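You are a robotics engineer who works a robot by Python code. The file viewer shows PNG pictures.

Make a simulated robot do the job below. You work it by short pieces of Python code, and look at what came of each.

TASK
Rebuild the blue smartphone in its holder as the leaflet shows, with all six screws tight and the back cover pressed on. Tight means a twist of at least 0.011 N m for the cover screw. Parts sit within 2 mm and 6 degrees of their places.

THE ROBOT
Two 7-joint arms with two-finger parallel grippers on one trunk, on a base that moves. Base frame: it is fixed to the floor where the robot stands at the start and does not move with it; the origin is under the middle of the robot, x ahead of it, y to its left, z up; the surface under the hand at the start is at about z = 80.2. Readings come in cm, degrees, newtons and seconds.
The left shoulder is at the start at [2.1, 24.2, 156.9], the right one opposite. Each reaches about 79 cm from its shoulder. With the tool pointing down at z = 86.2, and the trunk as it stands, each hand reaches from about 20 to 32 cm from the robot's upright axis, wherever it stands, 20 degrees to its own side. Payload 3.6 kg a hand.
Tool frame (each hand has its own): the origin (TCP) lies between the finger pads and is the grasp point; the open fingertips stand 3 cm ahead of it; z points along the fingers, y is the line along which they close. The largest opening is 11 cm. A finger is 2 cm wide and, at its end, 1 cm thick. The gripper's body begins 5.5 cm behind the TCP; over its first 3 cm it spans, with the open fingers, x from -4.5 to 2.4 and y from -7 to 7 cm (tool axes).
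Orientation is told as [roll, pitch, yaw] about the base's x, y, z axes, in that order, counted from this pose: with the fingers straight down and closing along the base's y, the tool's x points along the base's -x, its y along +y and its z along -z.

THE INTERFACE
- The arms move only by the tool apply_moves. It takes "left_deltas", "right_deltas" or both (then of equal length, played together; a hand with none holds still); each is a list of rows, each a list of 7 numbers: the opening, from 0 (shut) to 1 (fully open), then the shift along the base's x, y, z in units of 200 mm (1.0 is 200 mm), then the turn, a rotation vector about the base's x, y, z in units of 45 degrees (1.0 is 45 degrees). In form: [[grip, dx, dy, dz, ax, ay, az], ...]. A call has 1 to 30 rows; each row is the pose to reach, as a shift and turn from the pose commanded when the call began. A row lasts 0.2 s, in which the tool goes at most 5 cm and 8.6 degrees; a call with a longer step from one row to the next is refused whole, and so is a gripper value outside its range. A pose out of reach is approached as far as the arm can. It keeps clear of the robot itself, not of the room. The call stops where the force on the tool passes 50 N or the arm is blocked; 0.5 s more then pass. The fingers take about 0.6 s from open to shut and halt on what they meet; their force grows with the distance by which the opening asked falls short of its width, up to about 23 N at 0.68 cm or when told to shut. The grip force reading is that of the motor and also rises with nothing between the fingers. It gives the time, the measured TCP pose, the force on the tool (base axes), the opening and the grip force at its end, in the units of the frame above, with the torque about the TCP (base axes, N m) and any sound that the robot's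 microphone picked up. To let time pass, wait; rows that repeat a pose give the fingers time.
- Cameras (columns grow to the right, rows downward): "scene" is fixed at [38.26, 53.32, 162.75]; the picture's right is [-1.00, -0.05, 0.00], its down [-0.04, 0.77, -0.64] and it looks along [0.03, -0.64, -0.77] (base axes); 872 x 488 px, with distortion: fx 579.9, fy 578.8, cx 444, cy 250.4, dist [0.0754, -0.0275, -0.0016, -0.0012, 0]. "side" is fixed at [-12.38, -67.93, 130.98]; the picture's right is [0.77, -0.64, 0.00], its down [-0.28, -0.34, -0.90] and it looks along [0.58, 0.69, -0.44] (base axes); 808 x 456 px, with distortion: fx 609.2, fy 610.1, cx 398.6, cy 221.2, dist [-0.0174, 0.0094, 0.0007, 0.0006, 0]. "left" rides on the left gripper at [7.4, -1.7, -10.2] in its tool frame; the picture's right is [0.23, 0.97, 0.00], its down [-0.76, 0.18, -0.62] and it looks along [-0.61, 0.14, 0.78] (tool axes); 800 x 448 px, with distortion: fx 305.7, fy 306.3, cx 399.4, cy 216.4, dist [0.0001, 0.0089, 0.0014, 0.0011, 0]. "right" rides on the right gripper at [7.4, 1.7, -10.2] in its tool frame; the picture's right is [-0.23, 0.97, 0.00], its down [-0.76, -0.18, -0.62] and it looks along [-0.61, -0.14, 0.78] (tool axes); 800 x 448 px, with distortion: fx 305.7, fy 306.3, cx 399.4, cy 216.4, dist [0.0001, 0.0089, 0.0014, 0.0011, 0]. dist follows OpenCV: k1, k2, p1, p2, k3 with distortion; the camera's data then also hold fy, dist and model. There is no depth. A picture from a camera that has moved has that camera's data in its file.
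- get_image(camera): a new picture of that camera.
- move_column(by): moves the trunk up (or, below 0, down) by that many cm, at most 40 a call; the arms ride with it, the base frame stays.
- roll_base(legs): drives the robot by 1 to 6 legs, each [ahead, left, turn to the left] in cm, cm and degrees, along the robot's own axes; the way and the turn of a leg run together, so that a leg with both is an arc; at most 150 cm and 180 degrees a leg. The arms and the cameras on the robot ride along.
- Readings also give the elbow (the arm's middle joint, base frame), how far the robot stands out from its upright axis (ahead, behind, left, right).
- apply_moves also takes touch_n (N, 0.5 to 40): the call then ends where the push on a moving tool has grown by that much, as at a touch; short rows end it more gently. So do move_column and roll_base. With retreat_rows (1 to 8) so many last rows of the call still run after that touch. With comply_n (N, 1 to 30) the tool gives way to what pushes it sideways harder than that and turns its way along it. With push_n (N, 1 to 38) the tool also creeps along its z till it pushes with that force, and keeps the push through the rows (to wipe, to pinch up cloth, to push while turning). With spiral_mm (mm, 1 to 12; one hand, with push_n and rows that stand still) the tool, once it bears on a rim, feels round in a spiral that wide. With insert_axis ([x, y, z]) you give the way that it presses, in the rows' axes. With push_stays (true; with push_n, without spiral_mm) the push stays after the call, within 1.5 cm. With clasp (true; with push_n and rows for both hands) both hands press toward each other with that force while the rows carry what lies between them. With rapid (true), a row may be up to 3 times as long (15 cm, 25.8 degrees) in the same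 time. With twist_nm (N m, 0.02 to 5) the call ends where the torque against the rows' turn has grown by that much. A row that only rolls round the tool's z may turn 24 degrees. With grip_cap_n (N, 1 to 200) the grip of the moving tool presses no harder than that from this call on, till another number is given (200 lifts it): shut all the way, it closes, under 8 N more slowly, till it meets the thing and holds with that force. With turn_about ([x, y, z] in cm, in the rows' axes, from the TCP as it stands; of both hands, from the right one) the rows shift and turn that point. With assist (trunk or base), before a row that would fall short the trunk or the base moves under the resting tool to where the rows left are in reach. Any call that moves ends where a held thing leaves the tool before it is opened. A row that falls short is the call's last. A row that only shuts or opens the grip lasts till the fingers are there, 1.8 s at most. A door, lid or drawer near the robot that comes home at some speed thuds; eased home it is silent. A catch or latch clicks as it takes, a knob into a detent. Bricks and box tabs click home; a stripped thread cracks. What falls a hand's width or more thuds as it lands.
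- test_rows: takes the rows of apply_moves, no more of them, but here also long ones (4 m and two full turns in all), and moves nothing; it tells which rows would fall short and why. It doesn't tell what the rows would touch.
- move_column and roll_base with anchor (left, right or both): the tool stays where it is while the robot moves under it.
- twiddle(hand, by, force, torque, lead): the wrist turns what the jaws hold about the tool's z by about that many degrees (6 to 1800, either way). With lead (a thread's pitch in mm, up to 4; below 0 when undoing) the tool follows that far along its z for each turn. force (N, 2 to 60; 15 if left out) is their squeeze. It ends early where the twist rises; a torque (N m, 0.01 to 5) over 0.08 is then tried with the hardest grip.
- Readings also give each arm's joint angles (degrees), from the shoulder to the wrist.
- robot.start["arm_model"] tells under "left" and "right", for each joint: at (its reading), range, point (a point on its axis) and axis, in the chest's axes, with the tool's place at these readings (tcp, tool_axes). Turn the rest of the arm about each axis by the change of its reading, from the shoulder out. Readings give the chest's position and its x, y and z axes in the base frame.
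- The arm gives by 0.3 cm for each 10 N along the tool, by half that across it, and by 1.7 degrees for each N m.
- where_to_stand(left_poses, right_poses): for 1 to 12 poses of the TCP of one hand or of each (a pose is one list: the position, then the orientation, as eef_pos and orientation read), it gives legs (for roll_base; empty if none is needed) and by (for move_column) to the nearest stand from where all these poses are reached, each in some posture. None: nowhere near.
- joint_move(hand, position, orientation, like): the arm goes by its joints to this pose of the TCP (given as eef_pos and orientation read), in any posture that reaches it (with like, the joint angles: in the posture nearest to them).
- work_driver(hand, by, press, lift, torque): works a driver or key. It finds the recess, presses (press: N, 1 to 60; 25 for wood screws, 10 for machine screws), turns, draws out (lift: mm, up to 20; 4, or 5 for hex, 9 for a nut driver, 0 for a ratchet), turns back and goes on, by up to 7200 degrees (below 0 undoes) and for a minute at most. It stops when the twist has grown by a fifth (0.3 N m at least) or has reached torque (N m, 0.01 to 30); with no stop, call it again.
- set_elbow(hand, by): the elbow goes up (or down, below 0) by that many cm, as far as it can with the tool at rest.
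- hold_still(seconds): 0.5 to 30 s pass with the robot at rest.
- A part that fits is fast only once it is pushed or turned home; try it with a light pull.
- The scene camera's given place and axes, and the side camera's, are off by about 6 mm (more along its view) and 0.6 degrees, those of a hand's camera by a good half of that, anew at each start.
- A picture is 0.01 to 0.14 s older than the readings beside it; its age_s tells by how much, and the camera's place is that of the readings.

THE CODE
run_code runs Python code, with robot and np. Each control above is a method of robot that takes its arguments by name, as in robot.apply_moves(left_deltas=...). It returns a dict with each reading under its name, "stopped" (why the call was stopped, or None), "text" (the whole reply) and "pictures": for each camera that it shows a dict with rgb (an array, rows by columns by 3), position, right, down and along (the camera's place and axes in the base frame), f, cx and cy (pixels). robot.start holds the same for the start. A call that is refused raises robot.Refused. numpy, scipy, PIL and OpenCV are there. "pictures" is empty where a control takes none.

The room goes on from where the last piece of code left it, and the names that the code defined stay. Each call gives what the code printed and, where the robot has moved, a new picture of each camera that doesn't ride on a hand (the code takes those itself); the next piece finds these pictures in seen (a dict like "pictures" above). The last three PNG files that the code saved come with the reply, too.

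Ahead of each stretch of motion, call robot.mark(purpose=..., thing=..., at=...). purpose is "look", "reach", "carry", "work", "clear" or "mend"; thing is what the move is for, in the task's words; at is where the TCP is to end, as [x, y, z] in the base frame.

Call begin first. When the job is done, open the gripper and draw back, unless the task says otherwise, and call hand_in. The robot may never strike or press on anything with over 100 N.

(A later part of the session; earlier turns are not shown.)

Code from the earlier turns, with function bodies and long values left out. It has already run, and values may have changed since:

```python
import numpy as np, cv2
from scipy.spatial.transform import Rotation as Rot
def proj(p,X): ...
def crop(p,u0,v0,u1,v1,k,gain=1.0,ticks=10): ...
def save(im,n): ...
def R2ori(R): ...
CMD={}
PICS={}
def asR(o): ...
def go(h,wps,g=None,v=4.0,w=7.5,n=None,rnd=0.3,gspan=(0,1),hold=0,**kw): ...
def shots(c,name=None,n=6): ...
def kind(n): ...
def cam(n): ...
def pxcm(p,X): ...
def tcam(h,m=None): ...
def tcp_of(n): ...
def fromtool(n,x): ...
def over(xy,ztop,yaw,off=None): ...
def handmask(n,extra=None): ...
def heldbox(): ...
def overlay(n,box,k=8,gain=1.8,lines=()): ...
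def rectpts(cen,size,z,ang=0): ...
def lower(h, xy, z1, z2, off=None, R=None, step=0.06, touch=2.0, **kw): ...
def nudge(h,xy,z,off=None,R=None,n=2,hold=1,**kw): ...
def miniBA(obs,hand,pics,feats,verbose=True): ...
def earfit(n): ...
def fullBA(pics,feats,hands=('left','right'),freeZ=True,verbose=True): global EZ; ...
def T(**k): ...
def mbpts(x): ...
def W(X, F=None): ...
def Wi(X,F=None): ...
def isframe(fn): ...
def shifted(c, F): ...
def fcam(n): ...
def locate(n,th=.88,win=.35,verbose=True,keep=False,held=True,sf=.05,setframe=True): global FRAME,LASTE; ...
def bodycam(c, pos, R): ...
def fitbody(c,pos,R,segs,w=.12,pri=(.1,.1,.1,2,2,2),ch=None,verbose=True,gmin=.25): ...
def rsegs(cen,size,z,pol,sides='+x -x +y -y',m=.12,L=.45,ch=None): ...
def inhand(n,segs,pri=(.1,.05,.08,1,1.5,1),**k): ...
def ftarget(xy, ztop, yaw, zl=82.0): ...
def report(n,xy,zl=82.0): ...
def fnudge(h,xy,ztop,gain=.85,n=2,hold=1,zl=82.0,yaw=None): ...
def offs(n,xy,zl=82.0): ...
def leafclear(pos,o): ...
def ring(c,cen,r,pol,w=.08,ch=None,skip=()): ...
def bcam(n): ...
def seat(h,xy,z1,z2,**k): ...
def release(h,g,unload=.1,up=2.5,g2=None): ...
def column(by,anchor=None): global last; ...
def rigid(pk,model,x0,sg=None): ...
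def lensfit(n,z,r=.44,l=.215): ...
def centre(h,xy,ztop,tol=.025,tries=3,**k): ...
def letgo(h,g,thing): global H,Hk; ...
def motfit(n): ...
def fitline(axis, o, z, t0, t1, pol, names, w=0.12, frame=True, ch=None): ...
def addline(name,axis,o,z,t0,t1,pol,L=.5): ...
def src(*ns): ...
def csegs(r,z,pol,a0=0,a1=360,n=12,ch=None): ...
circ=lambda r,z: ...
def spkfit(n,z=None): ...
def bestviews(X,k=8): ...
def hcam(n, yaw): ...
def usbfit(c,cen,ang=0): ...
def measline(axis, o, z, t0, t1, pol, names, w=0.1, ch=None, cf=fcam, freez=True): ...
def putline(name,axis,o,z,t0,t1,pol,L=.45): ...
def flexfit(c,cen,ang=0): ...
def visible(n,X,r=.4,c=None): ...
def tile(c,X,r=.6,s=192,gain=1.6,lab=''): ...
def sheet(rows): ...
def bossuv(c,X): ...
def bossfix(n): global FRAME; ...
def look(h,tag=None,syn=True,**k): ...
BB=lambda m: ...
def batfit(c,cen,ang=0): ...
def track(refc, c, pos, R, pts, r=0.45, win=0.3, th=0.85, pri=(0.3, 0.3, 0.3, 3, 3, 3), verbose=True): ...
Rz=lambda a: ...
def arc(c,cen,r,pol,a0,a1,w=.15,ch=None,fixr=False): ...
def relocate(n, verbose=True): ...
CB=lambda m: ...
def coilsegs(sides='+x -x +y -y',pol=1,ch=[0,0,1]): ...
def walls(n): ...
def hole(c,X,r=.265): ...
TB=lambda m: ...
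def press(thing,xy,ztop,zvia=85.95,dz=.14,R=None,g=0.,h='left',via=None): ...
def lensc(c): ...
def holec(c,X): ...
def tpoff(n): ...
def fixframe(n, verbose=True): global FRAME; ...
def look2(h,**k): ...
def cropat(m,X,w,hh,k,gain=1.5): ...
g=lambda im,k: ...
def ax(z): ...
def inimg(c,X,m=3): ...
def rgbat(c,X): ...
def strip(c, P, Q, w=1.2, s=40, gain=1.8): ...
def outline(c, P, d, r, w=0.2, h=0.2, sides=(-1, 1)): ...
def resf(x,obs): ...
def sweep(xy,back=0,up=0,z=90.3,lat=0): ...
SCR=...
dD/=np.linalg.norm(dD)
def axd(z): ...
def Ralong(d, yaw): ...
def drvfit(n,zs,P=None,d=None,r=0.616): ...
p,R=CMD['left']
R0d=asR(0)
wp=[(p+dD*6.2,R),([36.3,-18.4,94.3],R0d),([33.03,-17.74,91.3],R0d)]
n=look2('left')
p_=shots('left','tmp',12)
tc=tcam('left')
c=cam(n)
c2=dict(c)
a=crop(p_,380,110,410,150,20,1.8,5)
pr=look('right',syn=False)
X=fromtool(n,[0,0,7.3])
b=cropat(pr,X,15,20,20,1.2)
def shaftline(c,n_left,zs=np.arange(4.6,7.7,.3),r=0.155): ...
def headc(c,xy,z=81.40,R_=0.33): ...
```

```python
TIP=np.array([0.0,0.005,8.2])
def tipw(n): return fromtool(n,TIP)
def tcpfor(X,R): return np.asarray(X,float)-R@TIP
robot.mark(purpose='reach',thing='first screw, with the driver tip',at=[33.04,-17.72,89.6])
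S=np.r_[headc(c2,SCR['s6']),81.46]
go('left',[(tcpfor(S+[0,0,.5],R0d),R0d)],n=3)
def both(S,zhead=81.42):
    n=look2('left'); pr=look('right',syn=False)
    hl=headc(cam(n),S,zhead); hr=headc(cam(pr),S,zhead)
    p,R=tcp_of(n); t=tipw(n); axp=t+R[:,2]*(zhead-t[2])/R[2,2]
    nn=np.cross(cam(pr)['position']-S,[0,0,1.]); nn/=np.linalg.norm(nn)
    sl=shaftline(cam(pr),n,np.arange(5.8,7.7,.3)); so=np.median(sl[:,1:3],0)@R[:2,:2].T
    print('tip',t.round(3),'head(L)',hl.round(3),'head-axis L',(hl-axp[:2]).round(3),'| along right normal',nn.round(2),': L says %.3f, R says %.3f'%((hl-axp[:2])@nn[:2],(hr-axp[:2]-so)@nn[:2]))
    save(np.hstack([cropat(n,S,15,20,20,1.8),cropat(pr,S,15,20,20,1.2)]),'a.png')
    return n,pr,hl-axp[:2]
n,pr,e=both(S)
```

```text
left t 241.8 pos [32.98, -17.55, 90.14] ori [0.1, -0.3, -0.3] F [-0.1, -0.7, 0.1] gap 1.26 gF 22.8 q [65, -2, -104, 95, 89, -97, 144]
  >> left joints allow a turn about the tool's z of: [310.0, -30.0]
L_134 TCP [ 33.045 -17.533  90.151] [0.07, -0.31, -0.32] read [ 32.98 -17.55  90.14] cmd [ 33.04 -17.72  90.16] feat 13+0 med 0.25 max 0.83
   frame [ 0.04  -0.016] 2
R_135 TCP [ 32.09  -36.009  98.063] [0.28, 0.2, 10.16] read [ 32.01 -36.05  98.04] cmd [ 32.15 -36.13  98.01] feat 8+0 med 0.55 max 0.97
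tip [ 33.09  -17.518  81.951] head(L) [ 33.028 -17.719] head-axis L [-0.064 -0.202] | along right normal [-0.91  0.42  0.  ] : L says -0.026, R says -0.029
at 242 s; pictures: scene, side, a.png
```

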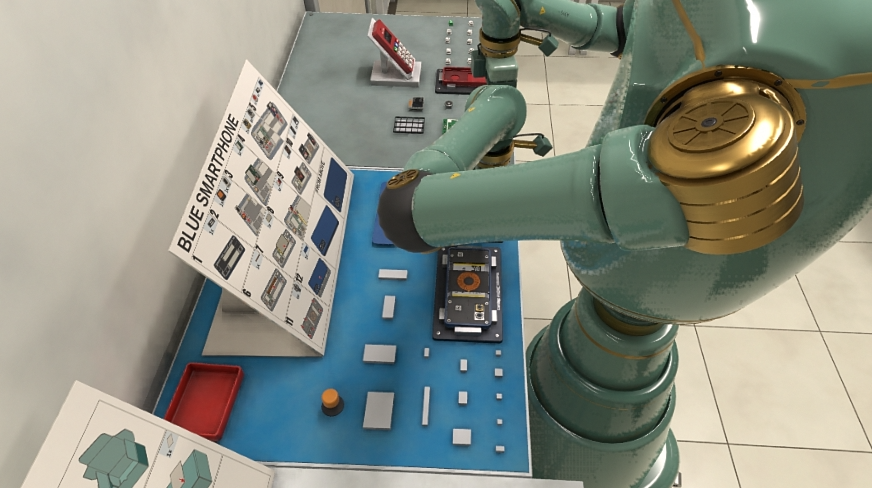

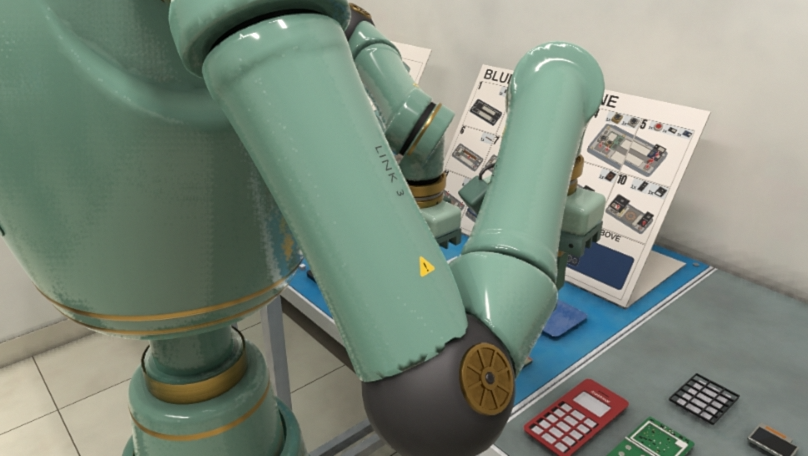

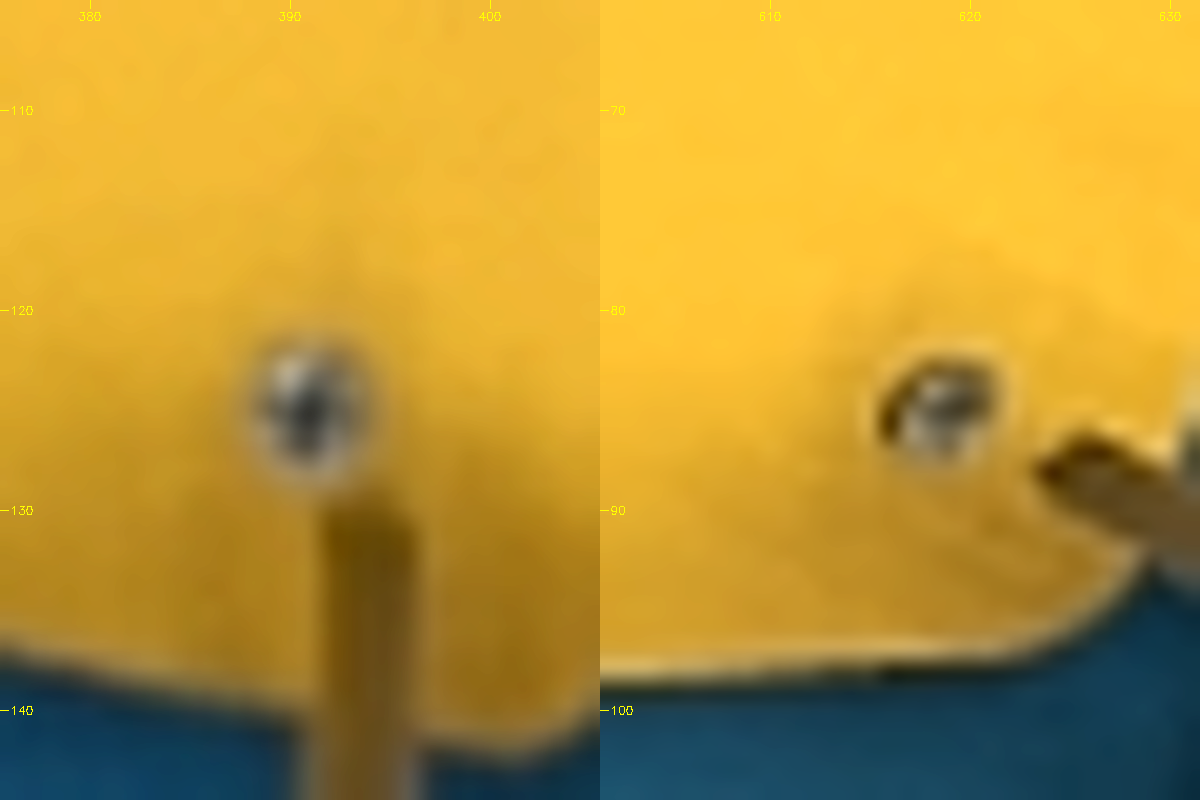

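```python
names=[k for k in PICS if k.startswith('L_')]
def num(k):
    import re
    return int(re.match(r'L_(\d+)',k).group(1))
names=sorted(names,key=num)
print(PICS[names[-1]].keys())
rows_=[]
for a,b in zip(names[:-1],names[1:]):
    try:
        pa,Ra=tcp_of(a); pb,Rb=tcp_of(b); cp,cR=PICS[b]['cmd']
    except Exception as ex: continue
    dc=cp-pa; da=pb-pa
    if 0.01<np.linalg.norm(dc)<2.0:
        rc=np.degrees(Rot.from_matrix(cR@Ra.T).as_rotvec()); ra=np.degrees(Rot.from_matrix(Rb@Ra.T).as_rotvec())
        if np.linalg.norm(rc)<5:
            print(b,'cmd',dc.round(2),rc.round(2),'err',(da-dc).round(2),(ra-rc).round(2),'prev err',(pa-PICS[a]['cmd'][0]).round(2))
```

```text
err [ 0.02 -0.09 -0.04]
L_5 cmd [-0.19 -0.12 -0.03] [-0.1   0.06  0.01] err [0.01 0.08 0.03] [ 0.1  -0.02 -0.03] prev err [-0.01  0.09  0.07]
L_6 cmd [ 0.15 -0.    0.01] [-0. -0.  0.] err [-0.03 -0.    0.04] [-0.03  0.01  0.02] prev err [0.01 0.08 0.03]
L_7 cmd [ 0.03  0.01 -0.23] [-0.    0.01 -0.01] err [0.04 0.   0.02] [ 0.07 -0.06 -0.01] prev err [-0.03 -0.    0.04]
L_8 cmd [-0.06 -0.   -0.18] [-0.07  0.06  0.01] err [0.06 0.   0.18] [ 0.07 -0.09 -0.01] prev err [0.04 0.   0.02]
L_21 cmd [-0.02 -0.02 -0.06] [0. 0. 0.] err [ 0.02 -0.03 -0.03] [0.08 0.03 0.02] prev err [0.05 0.02 0.02]
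L_23 cmd [ 0.08 -0.02 -0.19] [ 2.06 -1.11  0.2 ] err [-0.07  0.01 -0.  ] [-0.07 -0.35  0.21] prev err [-0.01 -0.1   0.02]
L_24 cmd [ 0.03  0.01 -0.05] [0. 0. 0.] err [ 0.02 -0.01  0.01] [0.02 0.04 0.  ] prev err [-0.07  0.01 -0.  ]
L_28 cmd [ 0.05  0.08 -0.36] [-1.73  1.26  0.32] err [0.01 0.01 0.07] [ 0.3  -0.29  0.08] prev err [-0.06 -0.05 -0.14]
L_29 cmd [-0.01 -0.06 -0.1 ] [-0.3   0.29 -0.09] err [0.11 0.05 0.01] [ 0.26 -0.07  0.02] prev err [0.01 0.01 0.07]
L_32 cmd [ 0.13 -0.12 -0.05] [0. 0. 0.] err [ 0.08 -0.09 -0.05] [0.1  0.06 0.09] prev err [-0.1   0.13  0.06]
L_34 cmd [ 0.01 -0.04 -0.37] [0. 0. 0.] err [-0.04  0.   -0.05] [-0.03  0.01 -0.02] prev err [0.01 0.03 0.12]
L_35 cmd [ 0.03 -0.01 -0.26] [0. 0. 0.] err [-0.01 -0.02  0.08] [ 0.02  0.05 -0.07] prev err [-0.04  0.   -0.05]
L_39 cmd [-0.01 -0.06  0.02] [0. 0. 0.] err [ 0.05 -0.01 -0.05] [ 0.1   0.01 -0.05] prev err [ 0.04  0.1  -0.01]
L_41 cmd [-0.05  0.03 -0.45] [0. 0. 0.] err [-0.02  0.01 -0.  ] [-0.02 -0.13  0.07] prev err [ 0.05 -0.07  0.13]
L_45 cmd [-0.02 -0.05 -0.04] [0. 0. 0.] err [-0.04 -0.    0.05] [ 0.03  0.11 -0.  ] prev err [0.02 0.06 0.05]
L_47 cmd [ 0.05 -0.02 -0.28] [0. 0. 0.] err [-0.01  0.01  0.03] [ 0.04 -0.04 -0.04] prev err [-0.06  0.04 -0.13]
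L_50 cmd [-0.17  0.08 -1.04] [-0.05  0.11 -0.4 ] err [-0.21 -0.06  0.12] [ 0.   -0.1  -0.09] prev err [ 0.12 -0.06 -0.1 ]
L_51 cmd [ 0.18  0.05 -0.11] [-0.    0.1   0.09] err [ 0.06  0.02 -0.02] [ 0.05 -0.04 -0.06] prev err [-0.21 -0.06  0.12]
L_54 cmd [-0.01  0.02 -0.35] [0. 0. 0.] err [-0.05  0.04  0.05] [-0.13 -0.1   0.05] prev err [ 0.    0.   -0.02]
L_55 cmd [ 0.03 -0.02 -0.07] [0. 0. 0.] err [-0.01  0.01  0.07] [-0.01 -0.02  0.01] prev err [-0.05  0.04  0.05]
L_59 cmd [ 0.08 -0.02 -1.41] [ 0.03 -0.15 -0.42] err [ 0.07  0.05 -0.01] [-0.01  0.14 -0.18] prev err [-0.09 -0.03 -0.02]
L_60 cmd [-0.06 -0.02 -0.1 ] [ 0.01 -0.14  0.08] err [-0.07 -0.02  0.03] [ 0.01 -0.36 -0.08] prev err [ 0.07  0.05 -0.01]
L_63 cmd [ 0.04 -0.07 -0.39] [0. 0. 0.] err [ 0.13 -0.06  0.07] [-0.01  0.19  0.43] prev err [-0.08  0.07 -0.04]
L_64 cmd [-0.1   0.05 -0.08] [0. 0. 0.] err [-0.01 -0.02 -0.05] [-0.06 -0.08 -0.05] prev err [ 0.13 -0.06  0.07]
L_65 cmd [-0.01  0.04  0.04] [0. 0. 0.] err [ 0.   -0.04 -0.04] [-0.    0.   -0.01] prev err [-0.01 -0.02 -0.05]
L_66 cmd [0.   0.04 0.04] [0. 0. 0.] err [-0.08  0.04  0.03] [0.03 0.06 0.01] prev err [ 0.   -0.04 -0.04]
L_67 cmd [ 0.06 -0.03 -0.02] [0. 0. 0.] err [ 0.06  0.02 -0.01] [-0.03 -0.04  0.02] prev err [-0.08  0.04  0.03]
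L_68 cmd [-0.02 -0.03  0.  ] [0. 0. 0.] err [-0.02  0.01 -0.03] [-0.01 -0.03  0.01] prev err [ 0.06  0.02 -0.01]
L_71 cmd [-0.03  0.05 -0.82] [ 0.01 -0.08  0.06] err [ 0.07 -0.05  0.01] [ 0.02  0.12 -0.01] prev err [ 0.01 -0.05 -0.02]
L_72 cmd [-0.02  0.    0.  ] [0. 0. 0.] err [-0.04  0.03  0.06] [-0.01  0.08 -0.06] prev err [ 0.07 -0.05  0.01]
L_74 cmd [-0.07 -0.08 -0.42] [0. 0. 0.] err [-0.1  -0.01 -0.05] [-0.08  0.05  0.02] prev err [0.12 0.1  0.07]
L_75 cmd [ 0.02 -0.04 -0.01] [0. 0. 0.] err [-0.07  0.03 -0.01] [0. 0. 0.] prev err [-0.1  -0.01 -0.05]
L_76 cmd [ 0.09 -0.03  0.02] [0. 0. 0.] err [-0.06 -0.06 -0.02] [ 0.04  0.01 -0.03] prev err [-0.07  0.03 -0.01]
L_77 cmd [0.05 0.02 0.05] [0. 0. 0.] err [ 0.08 -0.03  0.02] [-0.04 -0.01  0.03] prev err [-0.06 -0.06 -0.02]
L_78 cmd [-0.05  0.04 -0.02] [0. 0. 0.] err [ 0.04 -0.04  0.02] [-0. -0. -0.] prev err [ 0.08 -0.03  0.02]
L_81 cmd [-0.08  0.02 -0.87] [ 0.21 -0.32 -0.05] err [ 0.01 -0.12 -0.08] [ 0.45 -0.24 -0.01] prev err [ 0.12 -0.02  0.06]
L_82 cmd [-0.02  0.09  0.06] [-0.25  0.15  0.01] err [-0.12  0.06  0.05] [-0.14  0.06  0.  ] prev err [ 0.01 -0.12 -0.08]
L_84 cmd [-0.03 -0.06 -0.25] [ 0.06 -0.12  0.29] err [ 0.07 -0.07 -0.  ] [0.   0.11 0.24] prev err [ 0.03  0.09 -0.04]
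L_85 cmd [-0.06  0.04 -0.16] [-0.    0.   -0.15] err [-0.1   0.05  0.07] [-0.02 -0.02  0.13] prev err [ 0.07 -0.07 -0.  ]
L_86 cmd [ 0.07 -0.04 -0.11] [ 0.   0.  -0.1] err [-0.04  0.05  0.04] [0.05 0.11 0.11] prev err [-0.1   0.05  0.07]
L_87 cmd [ 0.    0.   -0.15] [0. 0. 0.] err [ 0.   -0.01  0.13] [ 0.01  0.01 -0.01] prev err [-0.04  0.05  0.04]
L_88 cmd [0.  0.  0.3] [0. 0. 0.] err [ 0.01 -0.05 -0.19] [ 0.04 -0.54 -0.  ] prev err [ 0.   -0.01  0.13]
L_90 cmd [-0.03 -0.09 -1.05] [ 0.01 -0.14  0.26] err [ 0.   -0.13  0.07] [ 0.01  0.06 -0.25] prev err [ 0.04  0.11 -0.18]
L_91 cmd [ 0.    0.07 -0.08] [0. 0. 0.] err [-0.03 -0.03 -0.17] [-0.01 -0.25  0.17] prev err [ 0.   -0.13  0.07]
L_93 cmd [-0.01 -0.06 -0.52] [ 0.08  0.1  -0.09] err [-0.01 -0.04  0.01] [-0.1  -0.08  0.14] prev err [0.04 0.1  0.14]
L_94 cmd [ 0.    0.03 -0.05] [0. 0. 0.] err [ 0.09 -0.1  -0.02] [ 0.63 -0.08 -0.05] prev err [-0.01 -0.04  0.01]
L_95 cmd [-0.23  0.4  -0.29] [-0.42  0.11  0.  ] err [-0.11  0.05  0.17] [-0.34 -0.09  0.04] prev err [ 0.09 -0.1  -0.02]
L_97 cmd [-0.   -0.03 -0.85] [0.34 0.03 0.2 ] err [-0.04  0.04  0.12] [ 0.15  0.01 -0.18] prev err [0.01 0.08 0.01]
L_98 cmd [ 0.02 -0.01 -0.11] [0. 0. 0.] err [ 0.01 -0.08 -0.04] [0.06 0.11 0.  ] prev err [-0.04  0.04  0.12]
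L_100 cmd [ 0.15  0.01 -0.08] [ 0.    0.   -0.15] err [-0.01  0.09  0.05] [-0.07 -0.07  0.17] prev err [-0.18 -0.03 -0.17]
L_101 cmd [ 0.05 -0.06 -0.2 ] [ 0.   0.  -0.2] err [ 0.09 -0.09 -0.01] [ 0.14  0.08 -0.3 ] prev err [-0.01  0.09  0.05]
L_102 cmd [-0.05  0.02 -0.08] [0. 0. 0.] err [-0.01  0.08  0.04] [-0.05 -0.04  0.01] prev err [ 0.09 -0.09 -0.01]
L_104 cmd [-0.04 -0.   -0.06] [0. 0. 0.] err [ 0.04 -0.02  0.16] [0.09 0.11 0.  ] prev err [ 0.02  0.   -0.  ]
L_108 cmd [ 0.96  0.01 -0.17] [-0.06  0.28  0.31] err [0.04 0.04 0.17] [ 0.22 -0.44 -0.32] prev err [-0.03 -0.    0.21]
L_109 cmd [-0.64 -1.17 -0.31] [-0.22  0.44  0.32] err [ 0.05 -0.05  0.29] [ 0.12 -0.27 -0.32] prev err [0.04 0.04 0.17]
L_113 cmd [ 0.01 -0.08 -0.58] [ 0.08  0.16 -0.17] err [-0.04 -0.04  0.09] [-0.07 -0.13 -0.36] prev err [-0.02  0.12 -0.14]
L_114 cmd [ 0.03  0.   -0.06] [-0.  -0.   0.2] err [ 0.11 -0.06 -0.04] [ 0.06  0.45 -0.17] prev err [-0.04 -0.04  0.09]
L_116 cmd [ 0.02 -0.09 -0.28] [ 0.35 -0.15 -0.15] err [ 0.04 -0.11  0.06] [-0.39  0.1   0.18] prev err [-0.04  0.09  0.03]
L_117 cmd [-0.01  0.09 -0.11] [-0.4   0.42 -0.15] err [-0.03 -0.01 -0.01] [ 0.4   0.05 -0.31] prev err [ 0.04 -0.11  0.06]
L_118 cmd [0.01 0.   0.3 ] [0. 0. 0.] err [-0.11 -0.03 -0.12] [-0.17  0.03 -0.01] prev err [-0.03 -0.01 -0.01]
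L_119 cmd [ 0.62  0.04 -0.5 ] [0. 0. 0.] err [0.13 0.06 0.17] [-0.22  0.04 -0.  ] prev err [-0.11 -0.03 -0.12]
L_121 cmd [-0.04  0.04 -1.23] [ 0.09  0.17 -0.06] err [-0.03 -0.05  0.13] [0.46 0.43 0.06] prev err [ 0.05 -0.06 -0.02]
L_122 cmd [ 0.01  0.02 -0.14] [-0.21 -0.16 -0.06] err [0.   0.07 0.06] [-0.3  -0.14  0.29] prev err [-0.03 -0.05  0.13]
L_124 cmd [ 0.02 -0.04 -0.36] [-0.05 -0.15 -0.1 ] err [ 0.03  0.01 -0.03] [0.08 0.19 0.  ] prev err [-0.04  0.08  0.06]
L_125 cmd [-0.01  0.    0.3 ] [0. 0. 0.] err [-0.   -0.   -0.07] [-0.04 -0.38 -0.07] prev err [ 0.03  0.01 -0.03]
L_126 cmd [-0.48  0.   -0.61] [0. 0. 0.] err [0.02 0.07 0.16] [ 0.07  0.08 -0.01] prev err [-0.   -0.   -0.07]
L_127 cmd [-0.02 -0.07 -0.16] [-0.07 -0.08  0.01] err [0.02 0.07 0.16] [ 0.07  0.08 -0.02] prev err [0.02 0.07 0.16]
L_130 cmd [ 0.07 -0.07  0.  ] [0. 0. 0.] err [ 0.03 -0.09 -0.03] [0.02 0.01 0.01] prev err [-0.09  0.09  0.01]
L_134 cmd [ 0.04  0.1  -1.22] [ 0.33 -0.03 -0.07] err [ 0.    0.19 -0.01] [ 0.07 -0.31 -0.32] prev err [-0.03 -0.09  0.08]
at 242 s; pictures: none, as the robot has not moved
```

```python
c=cam(pr)
for z in(7.8,8.0,8.1,8.2,8.3,8.4): print(z,proj(c,fromtool(n,[0,0,z])).round(2))
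for z in(81.3,81.4,81.46,81.55): print(z,proj(c,np.r_[33.028,-17.719,z]).round(2),proj(cam(n),np.r_[33.028,-17.719,z]).round(2))
p_=shots('right','tmp',12)
save(crop(p_,610,76,640,100,36,1.1,2),'a.png')
```

```text
7.8 [626.34  89.24]
8.0 [624.89  88.54]
8.1 [624.17  88.2 ]
8.2 [623.46  87.86]
8.3 [622.75  87.52]
8.4 [622.05  87.19]
81.3 [616.82  85.04] [391.08 124.57]
81.4 [617.5   85.37] [391.05 125.2 ]
81.46 [617.91  85.57] [391.03 125.57]
81.55 [618.53  85.87] [391.01 126.14]
at 242 s; pictures: a.png
```

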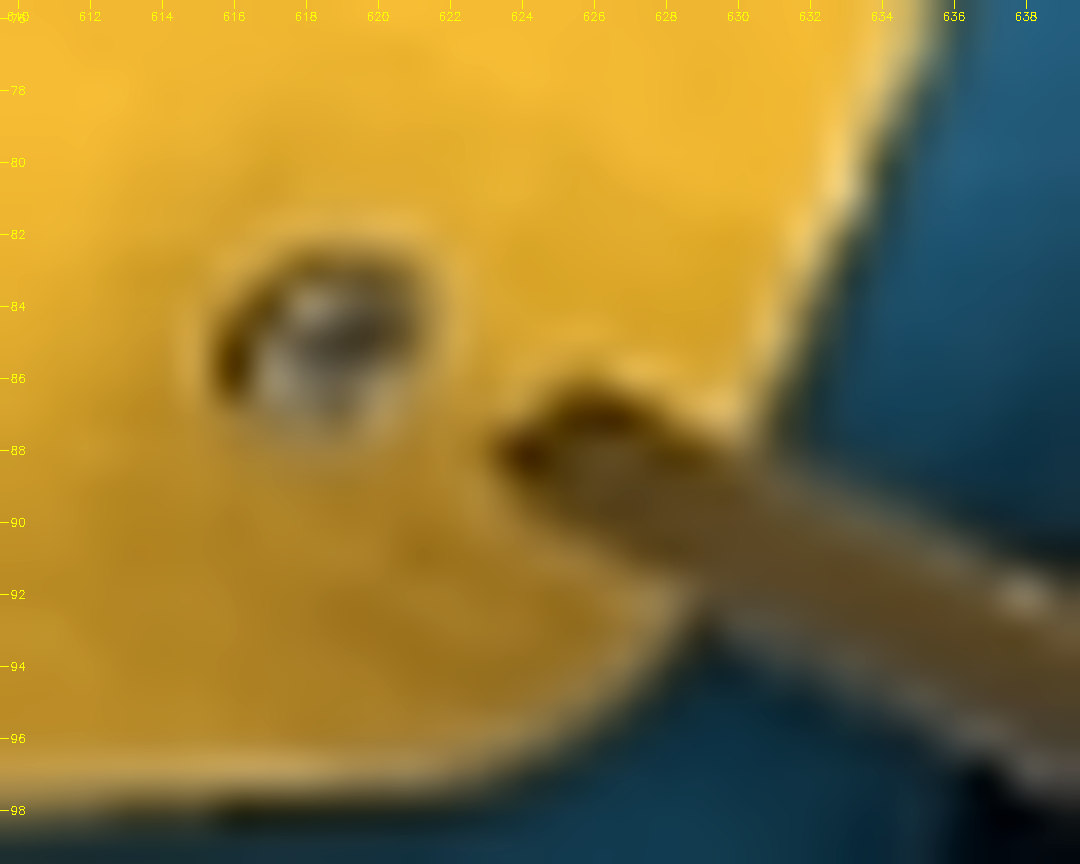

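```python
TIP=np.array([0.0,0.005,8.25])
def step(e,ztip,yaw=None,gain=0.7,rg=0.5,n_=2,hold=0,**kw):
    # move the tip by gain*e sideways and to height ztip, easing the lean out
    p,R=CMD['left']; t=p+R@TIP
    y=R2ori(R)[2] if yaw is None else yaw
    Ry=Rz(y-R2ori(R)[2])@R if yaw is not None else R
    lean=np.cross(Ry[:,2],[0,0,-1.]); Rn=Rot.from_rotvec(lean*rg).as_matrix()@Ry
    tn=np.r_[t[:2]+gain*np.asarray(e),ztip]
    return go('left',[(tcpfor(tn,Rn),Rn)],n=n_,hold=hold,**kw)
print(Rz(10))
step(e,81.62)
n,pr,e=both(S)
```

```text
[[ 0.98480775 -0.17364818  0.        ]
 [ 0.17364818  0.98480775  0.        ]
 [ 0.          0.          1.        ]]
  left t 242.7 pos [33.03, -17.85, 89.83] ori [0.1, -0.3, -0.3] F [0.0, -0.1, -0.4] gap 1.26 gF 23.1 q [64, -2, -104, 94, 89, -97, 144]
  >> left joints allow a turn about the tool's z of: [310.0, -30.0]
L_136 TCP [ 33.004 -17.692  89.821] [0.09, -0.24, -0.29] read [ 33.03 -17.85  89.83] cmd [ 33.02 -17.67  89.87] feat 13+0 med 0.24 max 0.91
   frame [ 0.041 -0.023] 2
R_137 TCP [ 32.079 -36.024  98.068] [0.29, 0.19, 10.17] read [ 32.   -36.07  98.04] cmd [ 32.15 -36.13  98.01] feat 7+0 med 0.48 max 1.03
tip [ 33.039 -17.673  81.571] head(L) [ 33.012 -17.759] head-axis L [-0.028 -0.086] | along right normal [-0.91  0.42  0.  ] : L says -0.011, R says -0.022
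at 243 s; pictures: scene, side, a.png
```

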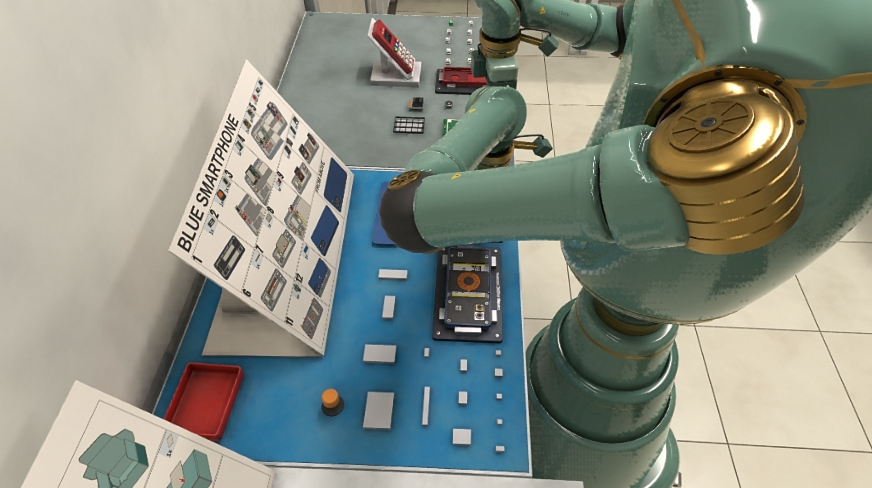

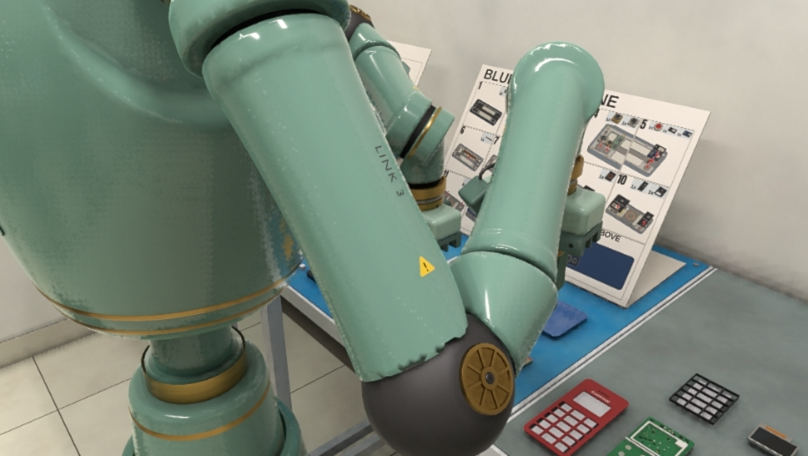

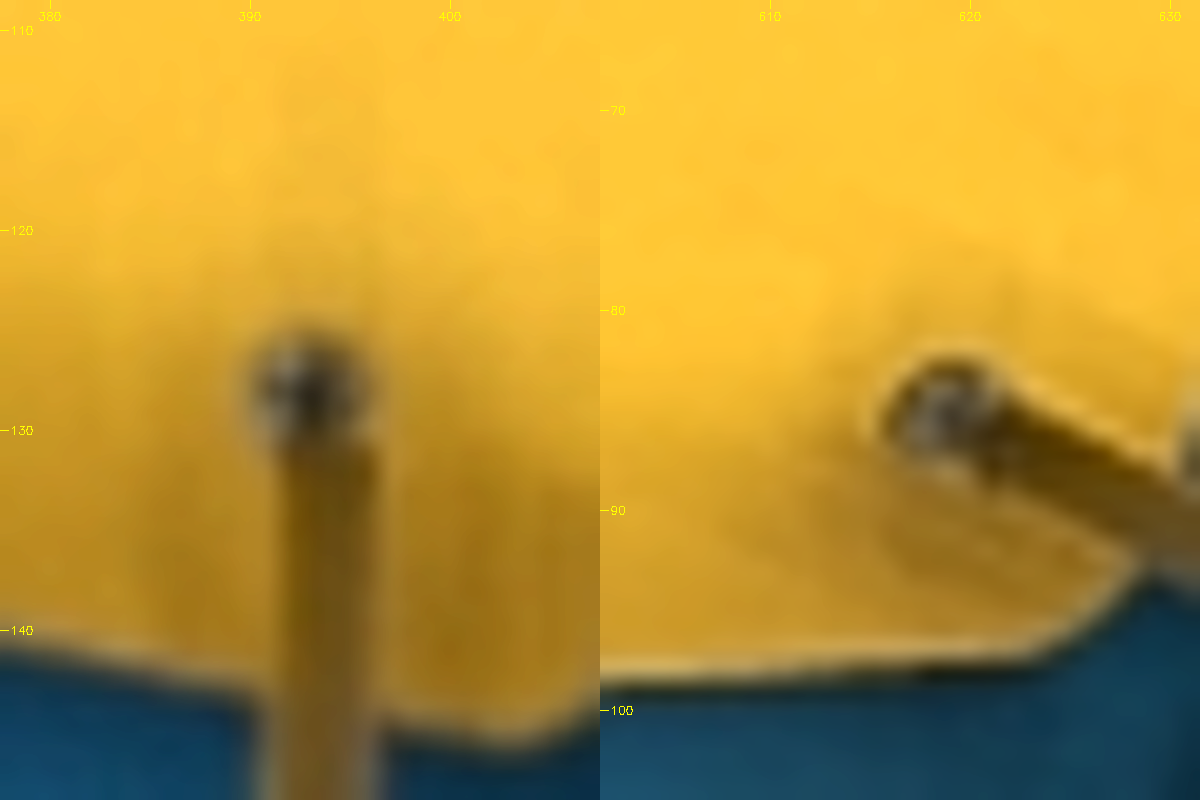

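```python
robot.mark(purpose='work',thing='set the driver tip into the first screw',at=[33.03,-17.72,89.6])
S=np.array([33.03,-17.72,81.46])
r=step(S[:2]-tipw(n)[:2],81.33,gain=0.6,rg=0,n_=3,hold=3)
n,pr,e=both(S)
```

```text
left t 244.0 pos [33.13, -17.85, 89.61] ori [0.1, -0.3, -0.3] F [0.1, 0.3, 0.6] gap 1.26 gF 22.9 q [64, -2, -104, 93, 88, -96, 143]
  >> left_mean force: [-0.24, -0.19, 0.73]
  >> right_mean force: [-0.14, 0.06, 0.01]
  >> left joints allow a turn about the tool's z of: [310.0, -30.0]
L_138 TCP [ 33.051 -17.811  89.538] [0.07, -0.23, -0.28] read [ 33.13 -17.85  89.61] cmd [ 33.   -17.72  89.58] feat 13+0 med 0.18 max 1.00
   frame [ 0.042 -0.02 ] 2
R_139 TCP [ 32.077 -36.025  98.067] [0.29, 0.2, 10.16] read [ 32.   -36.07  98.04] cmd [ 32.15 -36.13  98.01] feat 7+0 med 0.46 max 1.02
tip [ 33.084 -17.796  81.288] head(L) [ 33.022 -17.849] head-axis L [-0.061 -0.052] | along right normal [-0.91  0.42  0.  ] : L says 0.033, R says -0.108
at 244 s; pictures: scene, side, a.png
```

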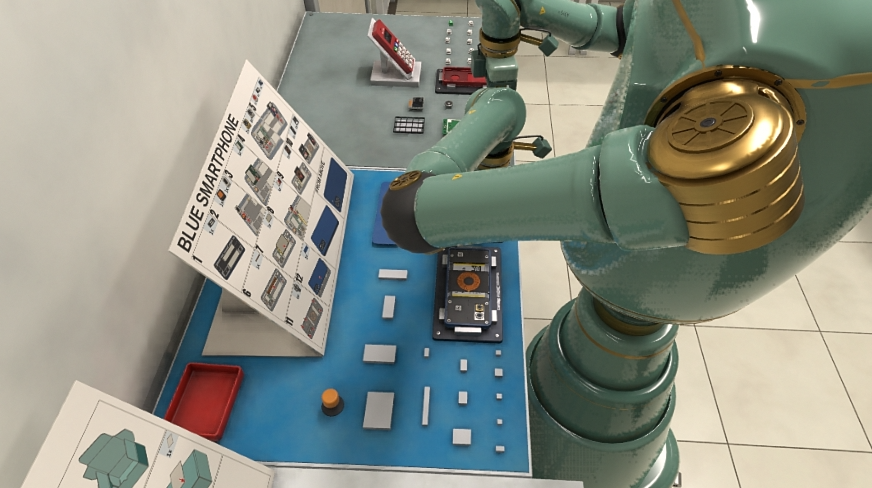

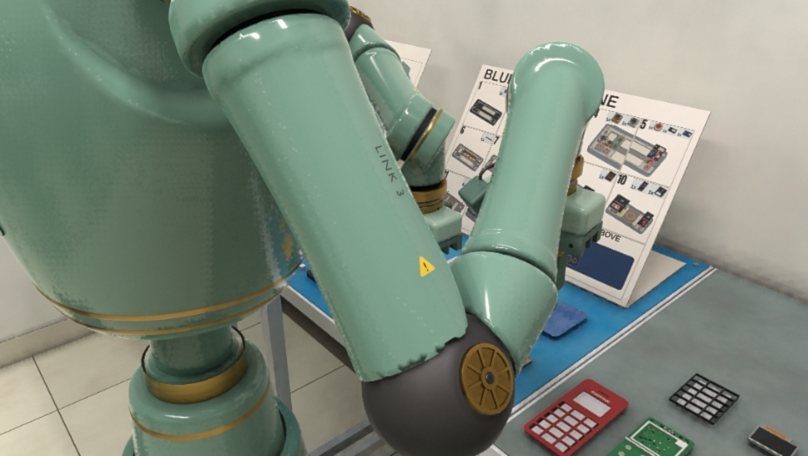

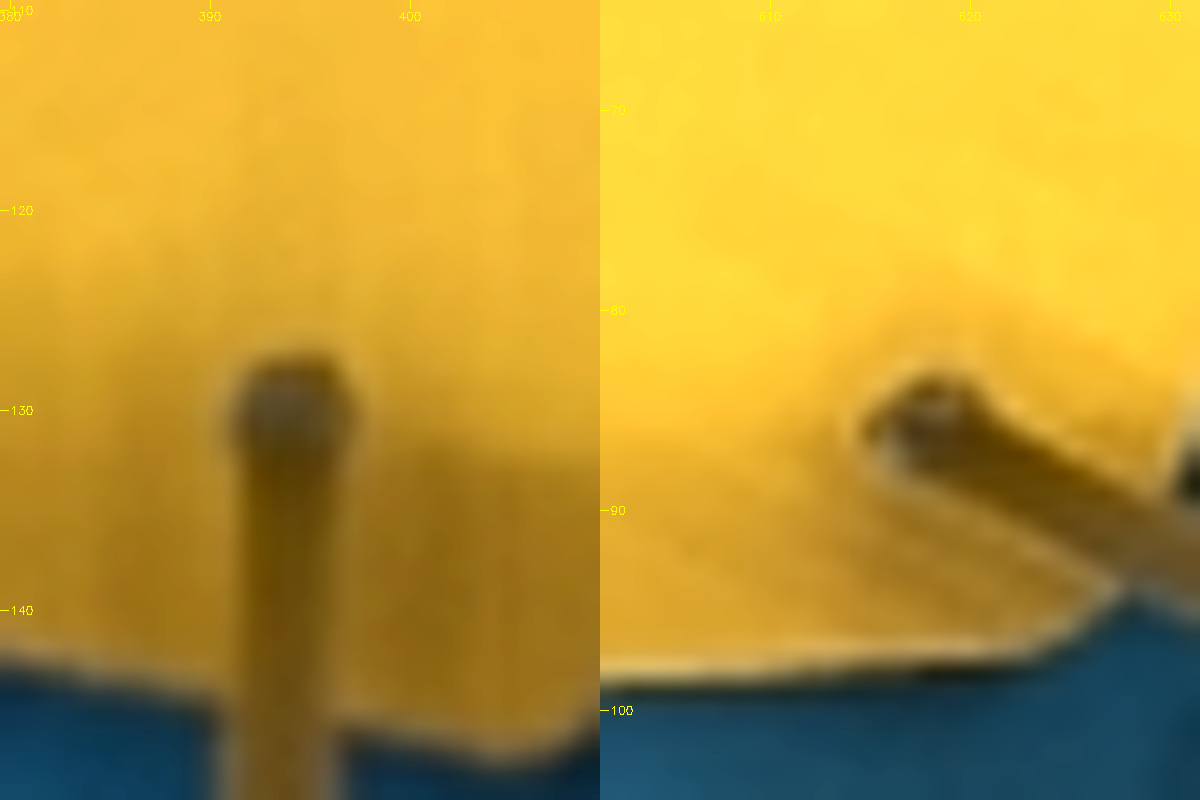

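```python
r=step(S[:2]-tipw(n)[:2],81.21,gain=0.5,rg=0,n_=2,hold=3)
n,pr,e=both(S)
```

```text
left t 245.1 pos [33.13, -17.84, 89.61] ori [0.1, -0.3, -0.3] F [-0.3, -0.6, 0.8] gap 1.26 gF 23.5 q [64, -2, -104, 93, 88, -96, 143]
  >> left_mean force: [0.33, -0.16, 0.93]
  >> right_mean force: [-0.09, 0.04, 0.11]
  >> left joints allow a turn about the tool's z of: [310.0, -30.0]
L_140 TCP [ 33.053 -17.794  89.537] [0.07, -0.24, -0.29] read [ 33.13 -17.84  89.61] cmd [ 33.02 -17.77  89.46] feat 13+0 med 0.17 max 0.90
   frame [ 0.043 -0.021] 2
R_141 TCP [ 32.079 -36.017  98.069] [0.29, 0.2, 10.16] read [ 32.   -36.07  98.04] cmd [ 32.15 -36.13  98.01] feat 6+0 med 0.33 max 1.08
tip [ 33.088 -17.779  81.288] head(L) [ 33.001 -17.821] head-axis L [-0.086 -0.042] | along right normal [-0.91  0.42  0.  ] : L says 0.060, R says -0.067
at 245 s; pictures: scene, side, a.png
```

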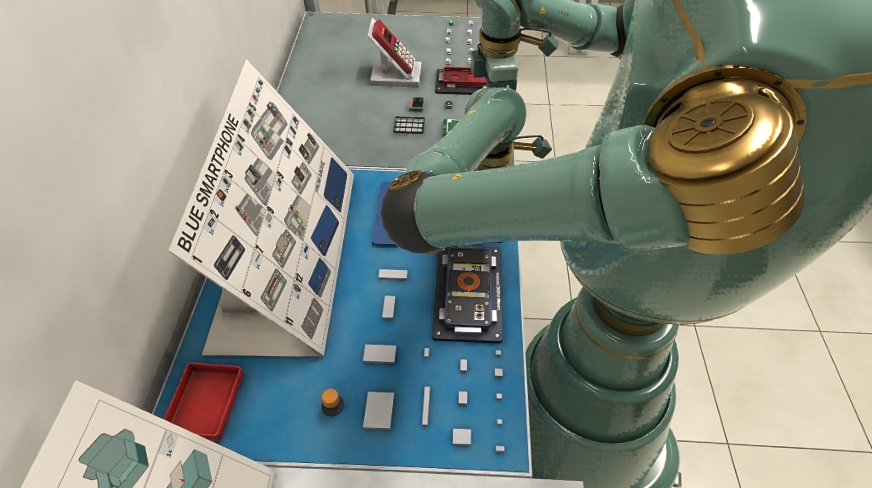

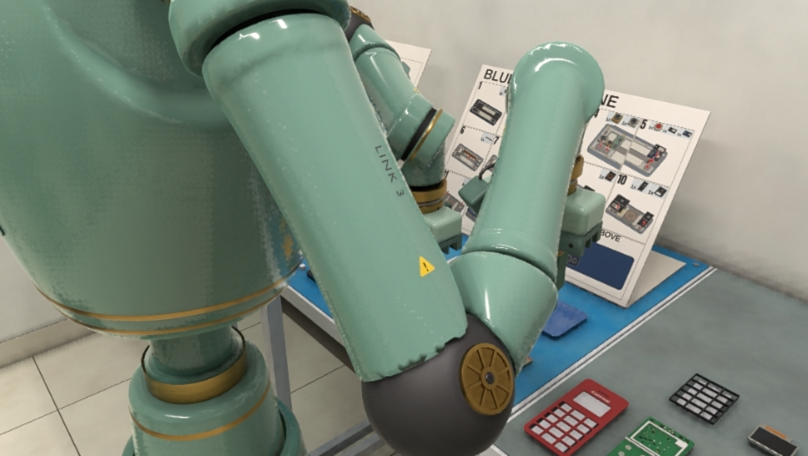

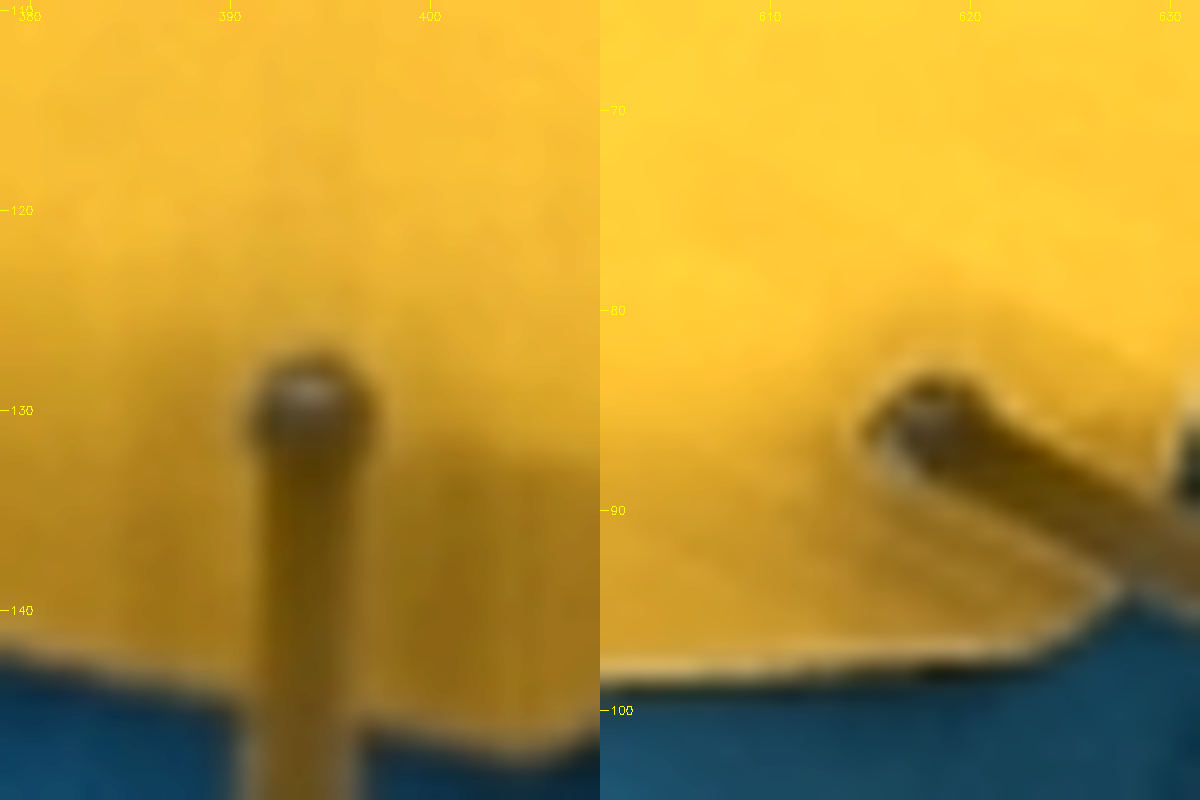

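```python
robot.mark(purpose='carry',thing='first screw to its hole',at=[32.6,-11.25,90.9])
r=step([0,0],83.3,rg=0.3,n_=5)
n=look2('left'); pr=look('right',syn=False)
t=tipw(n); print(t)
save(np.vstack([np.hstack([cropat(n,t-[0,0,.8],22,18,15,1.8),cropat(pr,t-[0,0,.8],22,18,15,1.2)])]),'a.png')
```

```text
left t 246.4 pos [33.03, -17.84, 91.61] ori [0.1, -0.3, -0.3] F [-0.3, 0.3, -0.9] gap 1.26 gF 23.2 q [67, -2, -104, 96, 92, -98, 145]
  >> left joints allow a turn about the tool's z of: [310.0, -20.0]
L_142 TCP [ 33.058 -17.763  91.559] [0.04, -0.31, -0.3] read [ 33.03 -17.84  91.61] cmd [ 33.06 -17.79  91.55] feat 16+0 med 0.25 max 0.84
   frame [ 0.04  -0.014] 2
R_143 TCP [ 32.083 -36.026  98.068] [0.29, 0.19, 10.18] read [ 32.   -36.07  98.04] cmd [ 32.15 -36.13  98.01] feat 8+0 med 0.70 max 1.04
[ 33.10333882 -17.75286895  83.30866201]
at 246 s; pictures: scene, side, a.png
```

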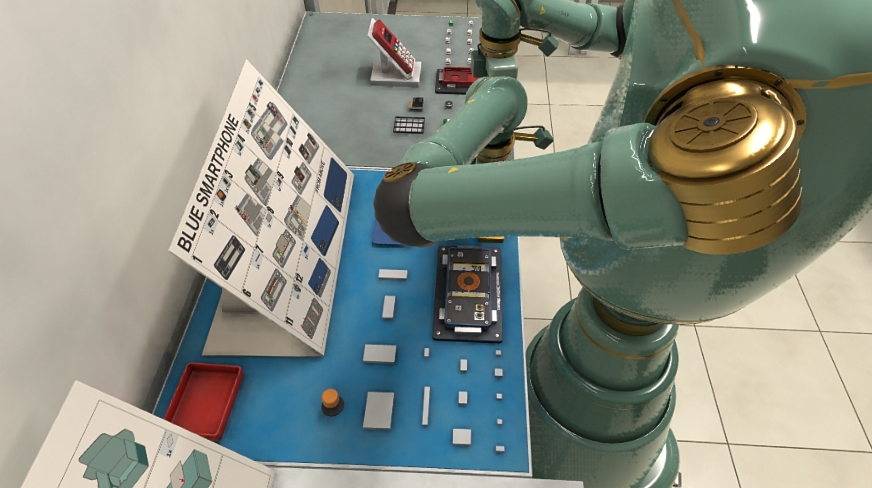

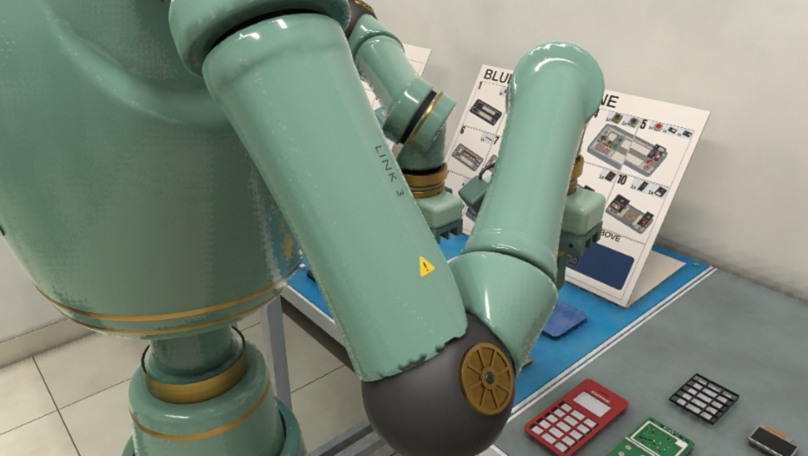

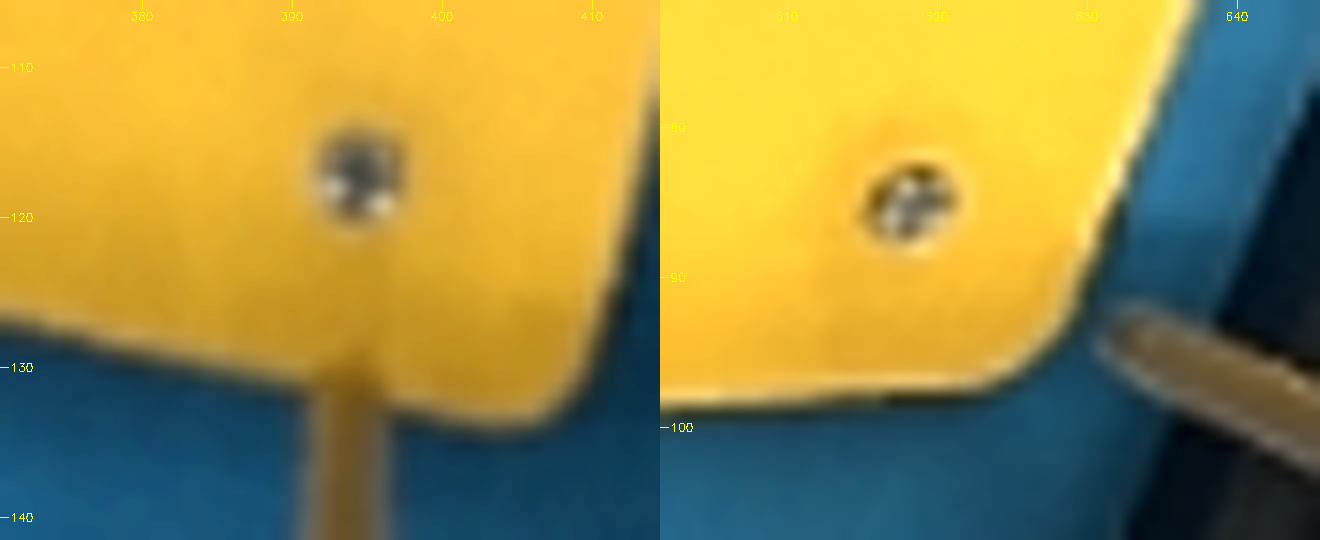

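```python
p_=shots('left','tmp',16); c3=dict(cam(n)); c3['rgb']=p_['rgb']
for k,v in SCR.items(): print(k,(headc(c3,v)-v).round(3),(headc(c3,v)-headc(c2,v)).round(3))
rowsA=[tile(c2,np.r_[v,81.46],r=0.35,s=200,gain=1.8,lab=k) for k,v in SCR.items()]
rowsB=[tile(c3,np.r_[v,81.46],r=0.35,s=200,gain=1.8,lab=k) for k,v in SCR.items()]
bv=[b[1] for b in bestviews(np.r_[SCR['s6'],81.46],4)]; print(bv)
rowsC=[[tile(cam(b),np.r_[v,81.46],r=0.35,s=200,gain=1.8,lab=b) for k,v in SCR.items()] for b in bv[:3]]
save(np.vstack([np.hstack(x) for x in [rowsA,rowsB]+rowsC]),'a.png')
```

```text
s1 [-0.027 -0.02 ] [-0.008  0.   ]
s2 [-0.019 -0.01 ] [-0.     0.004]
s3 [-0.011  0.022] [-0.013  0.004]
s4 [-0.009 -0.019] [-0.011  0.002]
s5 [0.005 0.01 ] [0.01  0.007]
s6 [ 0.006 -0.007] [-0.003 -0.029]
['L_56', 'L_55', 'L_54', 'L_53']
at 246 s; pictures: a.png
```

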